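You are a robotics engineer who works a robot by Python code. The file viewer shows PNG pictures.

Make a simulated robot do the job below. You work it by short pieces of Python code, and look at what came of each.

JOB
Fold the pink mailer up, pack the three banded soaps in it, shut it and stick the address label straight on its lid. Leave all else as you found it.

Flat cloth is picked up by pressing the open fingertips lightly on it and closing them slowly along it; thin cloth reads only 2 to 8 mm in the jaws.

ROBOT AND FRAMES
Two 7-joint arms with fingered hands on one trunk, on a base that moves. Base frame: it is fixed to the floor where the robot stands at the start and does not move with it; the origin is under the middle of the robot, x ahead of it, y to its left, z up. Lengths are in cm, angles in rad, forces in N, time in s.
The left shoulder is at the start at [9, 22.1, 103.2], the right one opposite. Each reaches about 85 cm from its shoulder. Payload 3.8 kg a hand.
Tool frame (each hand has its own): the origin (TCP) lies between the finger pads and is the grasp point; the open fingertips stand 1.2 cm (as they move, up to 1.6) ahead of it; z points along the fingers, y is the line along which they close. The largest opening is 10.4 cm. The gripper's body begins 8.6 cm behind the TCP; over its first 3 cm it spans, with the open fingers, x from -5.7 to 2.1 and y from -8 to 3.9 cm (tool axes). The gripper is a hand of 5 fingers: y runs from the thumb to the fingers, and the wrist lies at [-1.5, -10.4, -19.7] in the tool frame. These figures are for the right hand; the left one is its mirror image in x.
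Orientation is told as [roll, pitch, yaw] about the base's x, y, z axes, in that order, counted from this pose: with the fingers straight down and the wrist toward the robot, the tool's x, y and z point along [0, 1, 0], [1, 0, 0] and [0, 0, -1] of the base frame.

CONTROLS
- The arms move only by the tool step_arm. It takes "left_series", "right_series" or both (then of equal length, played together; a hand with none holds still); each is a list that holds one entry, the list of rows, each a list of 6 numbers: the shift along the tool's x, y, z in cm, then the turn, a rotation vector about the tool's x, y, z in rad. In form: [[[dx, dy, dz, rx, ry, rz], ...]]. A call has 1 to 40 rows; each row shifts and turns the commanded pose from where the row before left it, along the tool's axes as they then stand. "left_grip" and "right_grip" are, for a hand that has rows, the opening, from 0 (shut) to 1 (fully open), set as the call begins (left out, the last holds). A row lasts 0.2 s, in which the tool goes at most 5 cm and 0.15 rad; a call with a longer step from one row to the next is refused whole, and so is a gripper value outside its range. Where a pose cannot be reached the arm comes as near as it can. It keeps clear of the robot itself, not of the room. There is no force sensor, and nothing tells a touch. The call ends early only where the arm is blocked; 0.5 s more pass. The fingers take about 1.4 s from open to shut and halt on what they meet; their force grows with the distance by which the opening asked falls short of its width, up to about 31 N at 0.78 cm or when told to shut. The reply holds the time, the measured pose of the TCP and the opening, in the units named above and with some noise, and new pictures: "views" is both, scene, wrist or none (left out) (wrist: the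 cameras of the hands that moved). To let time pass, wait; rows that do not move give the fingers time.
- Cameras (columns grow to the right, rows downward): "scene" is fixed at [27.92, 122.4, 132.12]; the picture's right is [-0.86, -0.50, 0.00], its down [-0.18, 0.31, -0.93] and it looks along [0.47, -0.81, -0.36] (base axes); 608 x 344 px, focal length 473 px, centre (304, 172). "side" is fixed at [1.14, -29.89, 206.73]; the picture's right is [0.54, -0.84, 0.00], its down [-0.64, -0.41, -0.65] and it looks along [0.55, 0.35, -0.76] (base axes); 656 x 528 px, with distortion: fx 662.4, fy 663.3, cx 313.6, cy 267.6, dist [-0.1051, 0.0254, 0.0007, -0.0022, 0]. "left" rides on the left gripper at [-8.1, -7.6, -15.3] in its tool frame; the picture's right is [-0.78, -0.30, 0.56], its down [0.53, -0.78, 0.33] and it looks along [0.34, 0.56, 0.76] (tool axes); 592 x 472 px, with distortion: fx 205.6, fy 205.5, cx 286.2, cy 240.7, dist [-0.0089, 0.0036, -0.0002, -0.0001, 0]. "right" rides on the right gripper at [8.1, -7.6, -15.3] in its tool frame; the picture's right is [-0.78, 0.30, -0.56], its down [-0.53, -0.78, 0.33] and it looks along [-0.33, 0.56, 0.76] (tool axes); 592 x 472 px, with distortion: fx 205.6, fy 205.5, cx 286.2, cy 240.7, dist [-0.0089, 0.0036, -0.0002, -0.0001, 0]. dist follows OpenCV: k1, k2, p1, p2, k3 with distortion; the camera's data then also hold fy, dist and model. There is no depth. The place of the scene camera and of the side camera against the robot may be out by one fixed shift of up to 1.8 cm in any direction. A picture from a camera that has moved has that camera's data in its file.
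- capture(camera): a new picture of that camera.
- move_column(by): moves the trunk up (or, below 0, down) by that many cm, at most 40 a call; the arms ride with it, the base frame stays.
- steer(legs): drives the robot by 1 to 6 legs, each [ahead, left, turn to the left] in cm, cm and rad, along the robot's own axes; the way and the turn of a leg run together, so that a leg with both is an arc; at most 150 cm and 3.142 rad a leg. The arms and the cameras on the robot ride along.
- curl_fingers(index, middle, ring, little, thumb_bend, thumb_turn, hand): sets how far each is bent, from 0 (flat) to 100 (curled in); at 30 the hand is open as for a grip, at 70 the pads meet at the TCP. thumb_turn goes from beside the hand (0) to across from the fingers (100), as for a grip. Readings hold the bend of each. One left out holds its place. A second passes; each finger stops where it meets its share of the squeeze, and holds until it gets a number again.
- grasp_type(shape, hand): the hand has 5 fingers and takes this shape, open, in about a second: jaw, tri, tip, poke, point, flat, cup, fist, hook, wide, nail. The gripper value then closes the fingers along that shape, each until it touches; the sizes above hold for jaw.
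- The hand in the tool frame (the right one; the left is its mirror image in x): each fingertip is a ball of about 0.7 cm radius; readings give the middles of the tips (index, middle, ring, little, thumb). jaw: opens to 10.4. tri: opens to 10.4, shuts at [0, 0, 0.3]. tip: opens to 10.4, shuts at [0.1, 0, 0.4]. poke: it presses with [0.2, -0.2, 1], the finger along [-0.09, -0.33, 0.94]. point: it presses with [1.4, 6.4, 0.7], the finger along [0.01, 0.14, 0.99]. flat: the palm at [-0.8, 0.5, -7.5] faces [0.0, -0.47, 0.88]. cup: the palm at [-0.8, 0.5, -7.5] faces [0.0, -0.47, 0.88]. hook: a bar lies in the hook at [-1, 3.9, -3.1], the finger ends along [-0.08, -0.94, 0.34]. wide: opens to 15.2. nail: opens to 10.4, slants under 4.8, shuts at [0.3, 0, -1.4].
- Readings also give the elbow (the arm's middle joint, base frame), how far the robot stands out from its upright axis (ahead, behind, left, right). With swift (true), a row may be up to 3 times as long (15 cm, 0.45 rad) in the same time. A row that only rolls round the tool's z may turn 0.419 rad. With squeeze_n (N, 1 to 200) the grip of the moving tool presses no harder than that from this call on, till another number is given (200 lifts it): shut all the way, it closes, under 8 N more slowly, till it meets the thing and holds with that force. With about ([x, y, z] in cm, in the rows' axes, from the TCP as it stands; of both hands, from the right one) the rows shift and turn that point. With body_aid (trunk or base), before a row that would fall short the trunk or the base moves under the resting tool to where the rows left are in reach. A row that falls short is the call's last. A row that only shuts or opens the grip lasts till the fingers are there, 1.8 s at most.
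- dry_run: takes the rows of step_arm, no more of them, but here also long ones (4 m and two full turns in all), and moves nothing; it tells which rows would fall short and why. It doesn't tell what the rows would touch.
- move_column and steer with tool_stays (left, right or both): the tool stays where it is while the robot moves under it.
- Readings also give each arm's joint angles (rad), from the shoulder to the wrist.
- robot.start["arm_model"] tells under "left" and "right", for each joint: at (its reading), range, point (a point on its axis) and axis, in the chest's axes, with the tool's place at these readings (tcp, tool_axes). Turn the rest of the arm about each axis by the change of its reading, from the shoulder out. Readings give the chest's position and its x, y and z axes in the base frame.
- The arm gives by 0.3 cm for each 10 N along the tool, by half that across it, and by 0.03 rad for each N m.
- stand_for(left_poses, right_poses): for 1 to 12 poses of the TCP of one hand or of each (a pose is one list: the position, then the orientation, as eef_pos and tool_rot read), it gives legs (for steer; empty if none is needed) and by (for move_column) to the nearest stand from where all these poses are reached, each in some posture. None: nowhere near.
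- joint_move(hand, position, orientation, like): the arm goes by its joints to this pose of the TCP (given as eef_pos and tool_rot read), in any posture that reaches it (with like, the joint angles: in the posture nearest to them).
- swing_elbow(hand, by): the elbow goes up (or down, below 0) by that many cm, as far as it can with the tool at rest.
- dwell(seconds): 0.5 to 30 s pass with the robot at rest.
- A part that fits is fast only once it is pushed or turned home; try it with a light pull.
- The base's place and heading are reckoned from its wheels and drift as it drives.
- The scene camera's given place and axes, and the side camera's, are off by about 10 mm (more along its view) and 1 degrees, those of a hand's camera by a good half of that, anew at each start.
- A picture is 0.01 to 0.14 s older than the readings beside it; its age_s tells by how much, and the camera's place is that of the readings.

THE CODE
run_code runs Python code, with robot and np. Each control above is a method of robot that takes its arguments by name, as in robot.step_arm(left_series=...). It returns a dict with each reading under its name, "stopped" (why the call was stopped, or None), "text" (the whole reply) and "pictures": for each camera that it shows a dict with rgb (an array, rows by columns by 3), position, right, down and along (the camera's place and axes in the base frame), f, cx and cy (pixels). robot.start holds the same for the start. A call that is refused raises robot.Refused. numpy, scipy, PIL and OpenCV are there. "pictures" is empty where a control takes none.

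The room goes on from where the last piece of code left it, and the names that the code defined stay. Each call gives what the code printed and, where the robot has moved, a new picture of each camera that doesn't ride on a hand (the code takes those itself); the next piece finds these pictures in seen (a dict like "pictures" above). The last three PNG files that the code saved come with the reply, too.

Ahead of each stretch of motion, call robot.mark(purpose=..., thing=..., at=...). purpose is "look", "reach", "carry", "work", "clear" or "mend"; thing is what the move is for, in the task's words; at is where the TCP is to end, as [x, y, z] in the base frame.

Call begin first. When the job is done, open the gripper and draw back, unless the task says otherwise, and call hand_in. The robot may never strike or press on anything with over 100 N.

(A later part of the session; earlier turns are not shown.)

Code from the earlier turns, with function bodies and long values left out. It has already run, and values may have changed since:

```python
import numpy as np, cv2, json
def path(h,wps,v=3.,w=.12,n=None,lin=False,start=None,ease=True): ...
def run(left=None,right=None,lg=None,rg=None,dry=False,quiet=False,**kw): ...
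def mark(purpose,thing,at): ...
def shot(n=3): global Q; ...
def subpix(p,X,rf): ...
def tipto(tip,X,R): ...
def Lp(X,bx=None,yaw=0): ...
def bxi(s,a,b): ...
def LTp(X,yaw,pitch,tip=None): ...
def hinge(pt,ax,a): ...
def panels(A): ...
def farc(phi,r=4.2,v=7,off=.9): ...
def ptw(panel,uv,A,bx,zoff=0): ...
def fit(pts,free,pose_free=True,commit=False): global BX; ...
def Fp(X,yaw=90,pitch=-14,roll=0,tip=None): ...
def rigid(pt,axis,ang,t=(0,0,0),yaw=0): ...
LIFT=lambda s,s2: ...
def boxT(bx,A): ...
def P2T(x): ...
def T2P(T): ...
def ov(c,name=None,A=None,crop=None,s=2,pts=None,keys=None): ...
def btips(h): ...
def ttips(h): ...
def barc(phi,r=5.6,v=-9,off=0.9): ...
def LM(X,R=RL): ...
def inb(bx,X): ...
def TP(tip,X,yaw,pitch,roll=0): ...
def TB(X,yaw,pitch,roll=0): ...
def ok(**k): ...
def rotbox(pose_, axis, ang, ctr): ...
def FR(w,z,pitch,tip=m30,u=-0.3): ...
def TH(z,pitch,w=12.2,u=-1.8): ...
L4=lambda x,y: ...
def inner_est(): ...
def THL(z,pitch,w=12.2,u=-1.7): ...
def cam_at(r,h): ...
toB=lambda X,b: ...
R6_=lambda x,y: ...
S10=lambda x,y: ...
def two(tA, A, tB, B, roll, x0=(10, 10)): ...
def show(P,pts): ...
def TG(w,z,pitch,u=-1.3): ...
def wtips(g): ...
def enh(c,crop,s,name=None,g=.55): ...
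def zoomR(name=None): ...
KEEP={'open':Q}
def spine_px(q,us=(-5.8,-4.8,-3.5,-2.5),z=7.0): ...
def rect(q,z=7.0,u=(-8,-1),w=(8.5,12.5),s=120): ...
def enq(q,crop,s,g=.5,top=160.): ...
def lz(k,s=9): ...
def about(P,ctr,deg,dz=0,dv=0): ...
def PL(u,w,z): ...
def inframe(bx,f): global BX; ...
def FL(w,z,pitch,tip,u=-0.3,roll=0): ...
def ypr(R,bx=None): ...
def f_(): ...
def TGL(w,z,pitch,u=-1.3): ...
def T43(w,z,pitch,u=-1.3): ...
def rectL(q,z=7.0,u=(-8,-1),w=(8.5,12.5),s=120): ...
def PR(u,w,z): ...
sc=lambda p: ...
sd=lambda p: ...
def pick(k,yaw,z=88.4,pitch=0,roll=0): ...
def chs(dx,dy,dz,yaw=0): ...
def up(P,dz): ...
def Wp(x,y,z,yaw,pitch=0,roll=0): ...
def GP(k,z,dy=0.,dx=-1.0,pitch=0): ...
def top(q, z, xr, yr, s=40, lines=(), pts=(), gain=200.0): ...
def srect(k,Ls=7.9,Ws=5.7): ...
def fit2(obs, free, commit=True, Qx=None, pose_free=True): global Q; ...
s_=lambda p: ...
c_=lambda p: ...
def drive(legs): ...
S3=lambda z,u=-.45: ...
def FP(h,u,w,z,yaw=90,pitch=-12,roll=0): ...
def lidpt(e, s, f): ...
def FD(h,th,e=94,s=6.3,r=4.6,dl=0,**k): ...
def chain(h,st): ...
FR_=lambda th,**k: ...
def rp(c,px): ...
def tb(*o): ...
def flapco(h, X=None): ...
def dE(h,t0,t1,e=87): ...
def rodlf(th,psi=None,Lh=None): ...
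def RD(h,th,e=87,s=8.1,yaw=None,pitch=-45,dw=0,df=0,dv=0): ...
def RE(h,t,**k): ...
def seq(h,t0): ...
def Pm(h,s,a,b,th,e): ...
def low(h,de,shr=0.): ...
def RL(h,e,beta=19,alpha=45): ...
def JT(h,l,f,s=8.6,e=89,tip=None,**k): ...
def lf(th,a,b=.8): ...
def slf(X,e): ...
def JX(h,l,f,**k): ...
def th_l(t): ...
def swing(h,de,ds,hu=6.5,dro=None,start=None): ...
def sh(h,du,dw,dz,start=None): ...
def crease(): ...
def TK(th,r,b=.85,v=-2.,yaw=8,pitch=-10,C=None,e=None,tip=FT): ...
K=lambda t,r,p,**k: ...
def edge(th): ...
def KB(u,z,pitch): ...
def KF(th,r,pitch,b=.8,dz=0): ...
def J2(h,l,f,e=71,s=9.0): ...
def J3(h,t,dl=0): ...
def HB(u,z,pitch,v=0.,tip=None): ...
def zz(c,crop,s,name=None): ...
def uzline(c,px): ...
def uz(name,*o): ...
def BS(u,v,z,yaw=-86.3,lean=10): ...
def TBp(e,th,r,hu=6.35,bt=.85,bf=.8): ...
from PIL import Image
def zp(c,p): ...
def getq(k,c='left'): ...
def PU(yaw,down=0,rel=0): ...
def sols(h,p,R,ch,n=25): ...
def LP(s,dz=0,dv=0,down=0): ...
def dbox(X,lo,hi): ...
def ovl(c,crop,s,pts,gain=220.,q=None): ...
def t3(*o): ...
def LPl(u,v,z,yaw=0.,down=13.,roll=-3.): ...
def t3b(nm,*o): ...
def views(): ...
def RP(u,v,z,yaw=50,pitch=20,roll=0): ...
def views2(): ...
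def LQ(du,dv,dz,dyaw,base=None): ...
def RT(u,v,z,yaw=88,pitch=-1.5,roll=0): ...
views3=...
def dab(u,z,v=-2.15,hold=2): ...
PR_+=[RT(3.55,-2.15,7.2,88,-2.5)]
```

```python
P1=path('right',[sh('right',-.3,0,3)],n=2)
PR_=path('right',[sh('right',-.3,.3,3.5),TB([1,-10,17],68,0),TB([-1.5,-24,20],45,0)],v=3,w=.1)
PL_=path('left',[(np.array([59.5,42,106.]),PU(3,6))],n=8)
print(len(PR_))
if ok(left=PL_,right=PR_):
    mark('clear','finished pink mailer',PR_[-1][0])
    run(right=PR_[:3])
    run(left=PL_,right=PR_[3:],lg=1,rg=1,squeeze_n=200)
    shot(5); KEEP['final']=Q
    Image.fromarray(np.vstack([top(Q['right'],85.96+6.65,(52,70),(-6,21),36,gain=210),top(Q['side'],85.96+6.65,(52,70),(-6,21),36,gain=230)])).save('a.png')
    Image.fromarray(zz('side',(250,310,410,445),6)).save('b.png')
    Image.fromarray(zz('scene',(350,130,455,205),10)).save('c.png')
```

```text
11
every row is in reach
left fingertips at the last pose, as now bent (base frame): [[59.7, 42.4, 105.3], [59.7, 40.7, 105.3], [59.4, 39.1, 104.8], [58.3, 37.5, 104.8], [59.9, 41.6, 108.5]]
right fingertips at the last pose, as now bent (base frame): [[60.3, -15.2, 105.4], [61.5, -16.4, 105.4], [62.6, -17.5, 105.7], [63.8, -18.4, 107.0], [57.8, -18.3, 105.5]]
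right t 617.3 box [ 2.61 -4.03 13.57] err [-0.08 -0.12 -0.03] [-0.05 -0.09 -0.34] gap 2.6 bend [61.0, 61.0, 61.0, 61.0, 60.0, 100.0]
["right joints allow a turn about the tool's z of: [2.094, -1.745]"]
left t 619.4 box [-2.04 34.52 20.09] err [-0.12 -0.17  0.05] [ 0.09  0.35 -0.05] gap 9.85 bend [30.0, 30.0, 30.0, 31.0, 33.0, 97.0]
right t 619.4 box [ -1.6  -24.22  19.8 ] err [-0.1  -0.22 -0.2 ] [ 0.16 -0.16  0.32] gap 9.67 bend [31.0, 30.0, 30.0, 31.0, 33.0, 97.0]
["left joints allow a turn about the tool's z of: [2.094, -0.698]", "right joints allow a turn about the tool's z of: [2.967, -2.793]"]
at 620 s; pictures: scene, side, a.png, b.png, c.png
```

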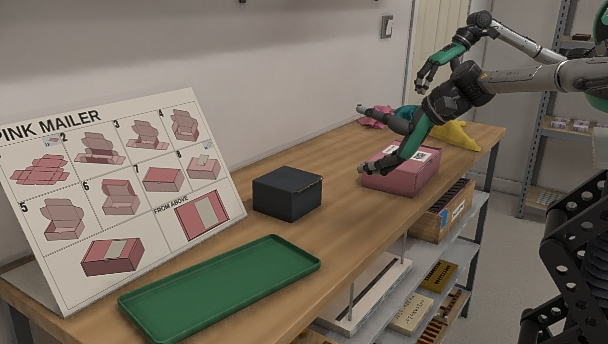

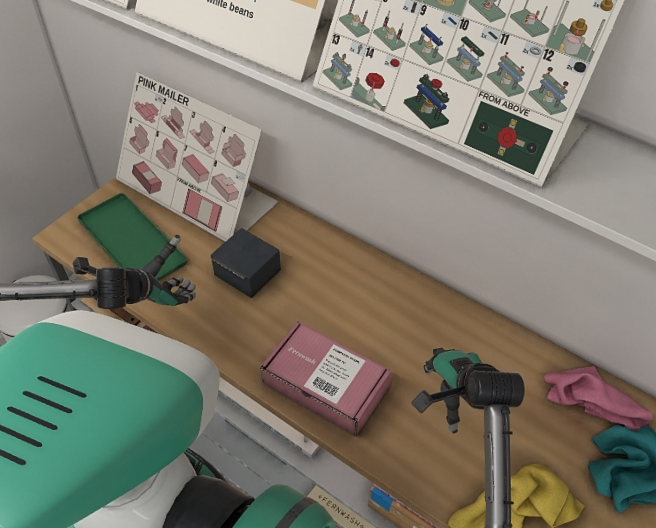

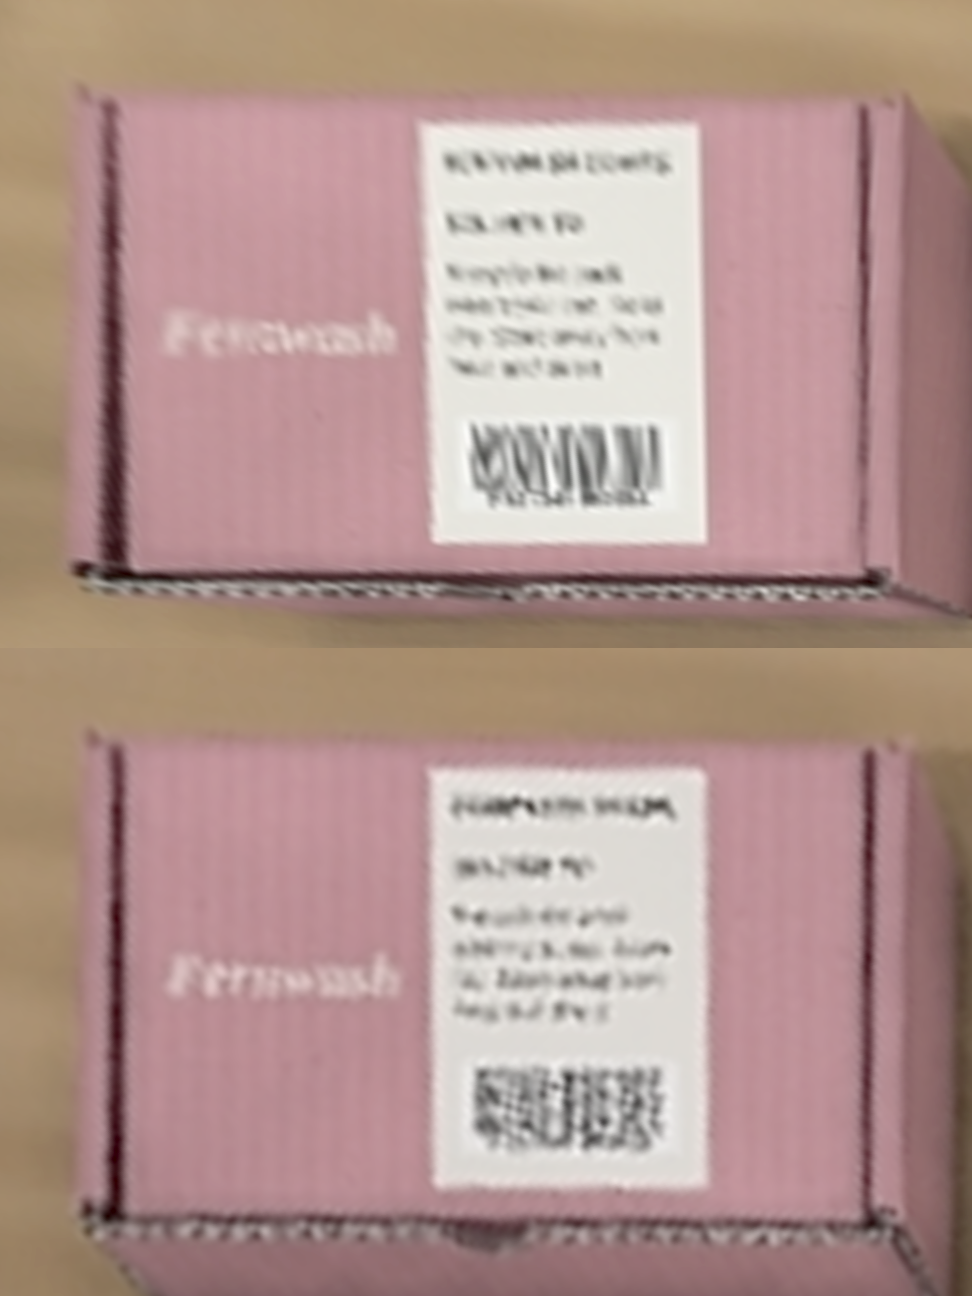

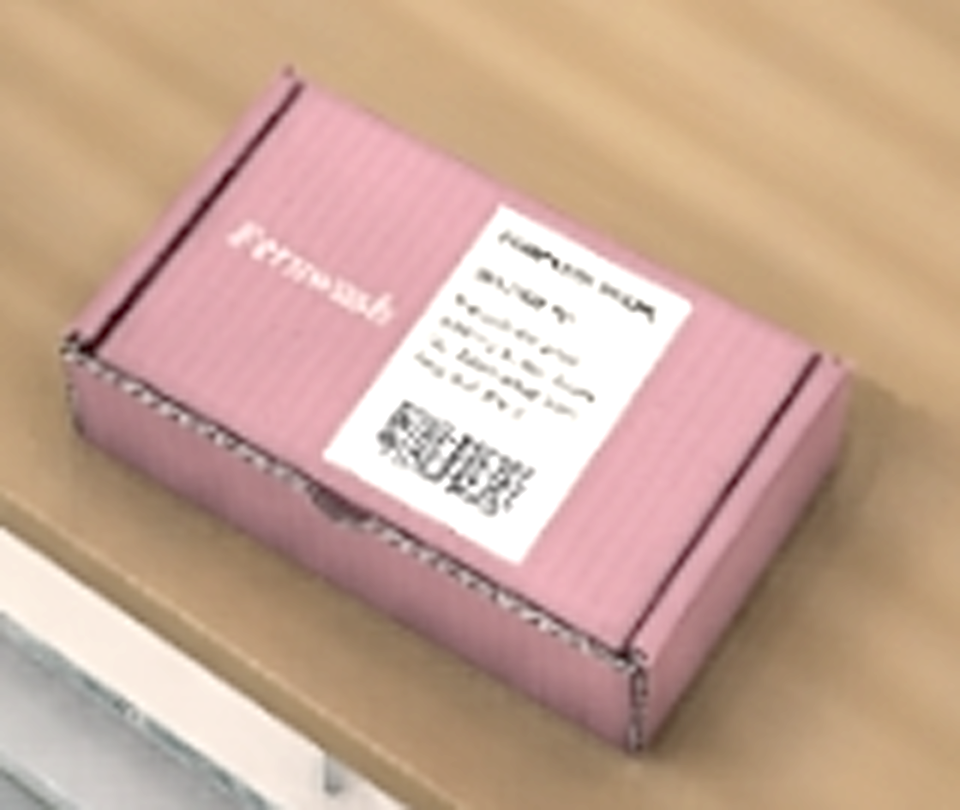

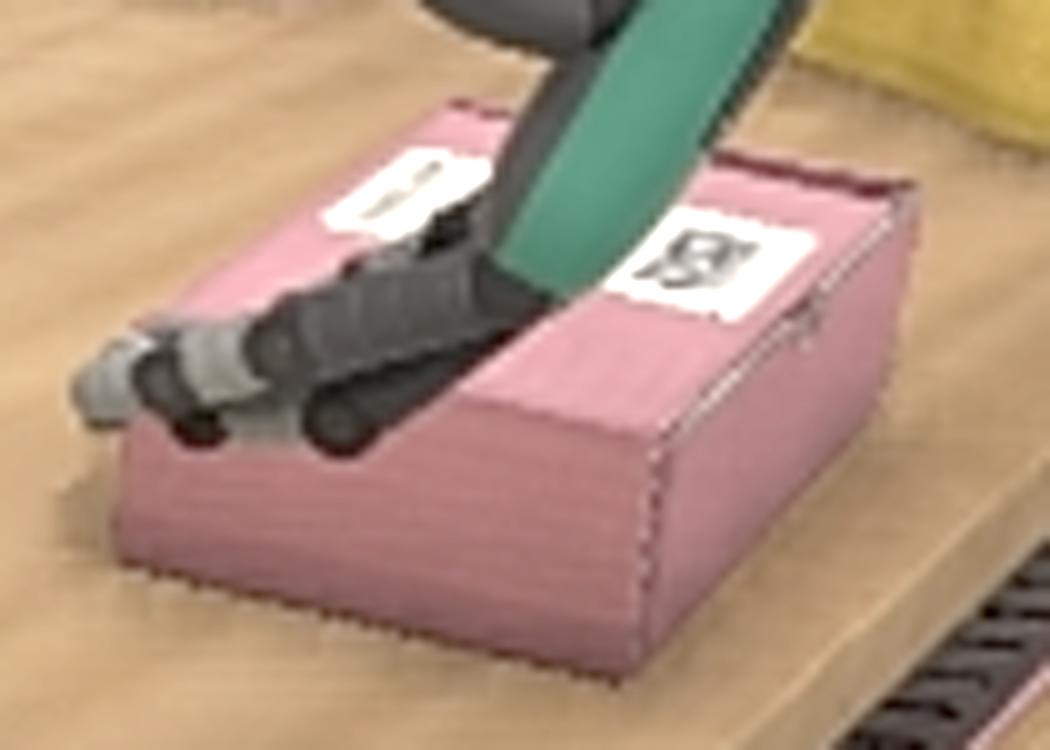

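```python
S0=robot.start['pictures']
Image.fromarray(np.hstack([S0['side']['rgb'],Q['side']['rgb'].astype(np.uint8)])).save('a.png')
Image.fromarray(np.vstack([S0['scene']['rgb'],Q['scene']['rgb'].astype(np.uint8)])).resize((912,1032)).save('b.png')
g=lambda a:cv2.GaussianBlur(a.astype(np.float32).mean(2),(0,0),1)
a,b=g(S0['side']['rgb']),g(Q['side']['rgb']); b*=np.median(a/np.maximum(b,1))
Image.fromarray(np.clip(128+3*(b-a),0,255).astype(np.uint8)).resize((1312,1056)).save('c.png')
```

```text
at 620 s; pictures: a.png, b.png, c.png
```

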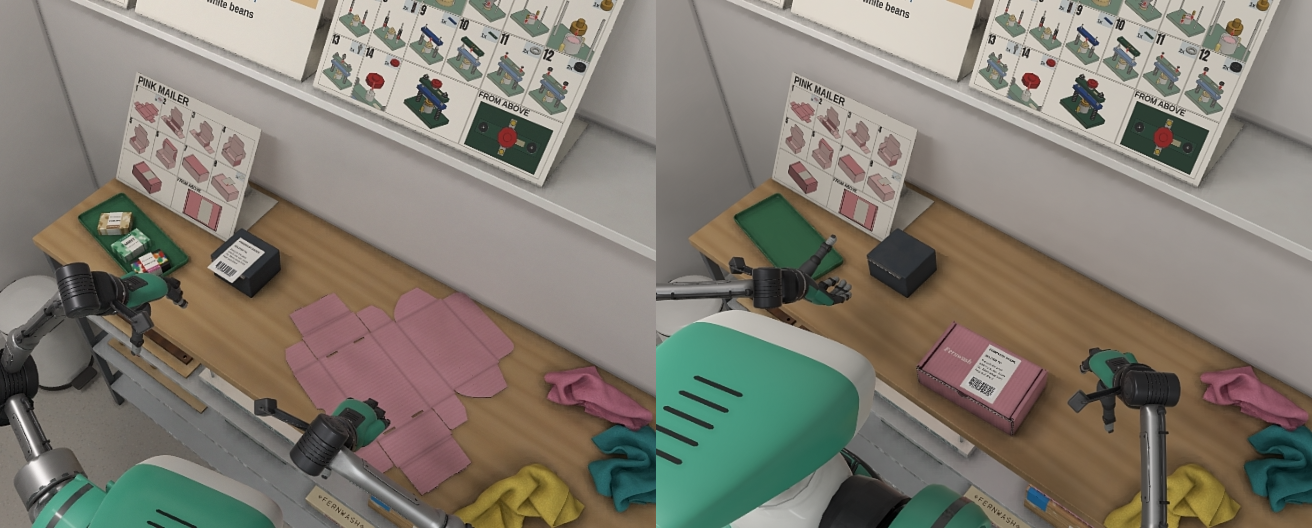

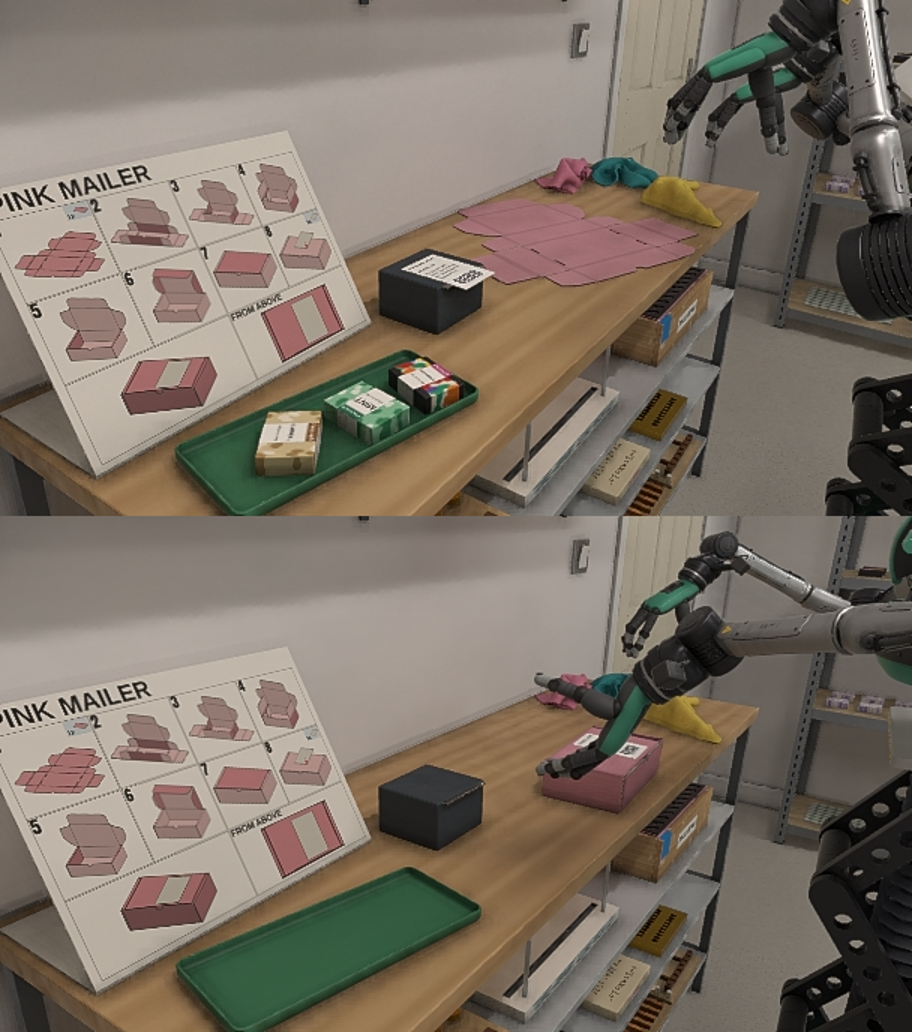

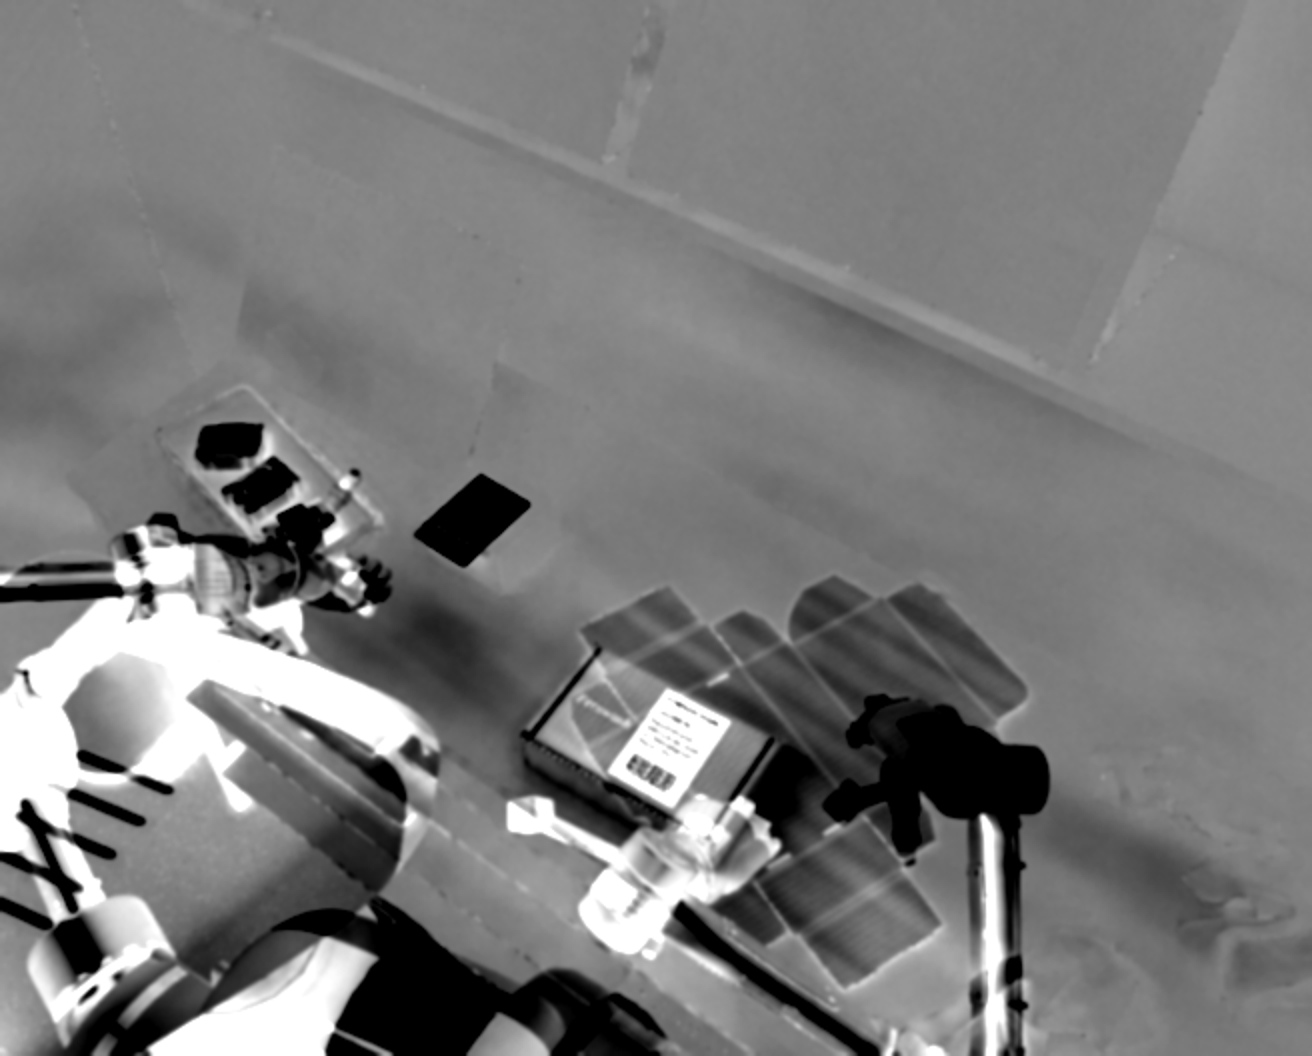

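Request:
hand_in()

```text
Handed in.
```

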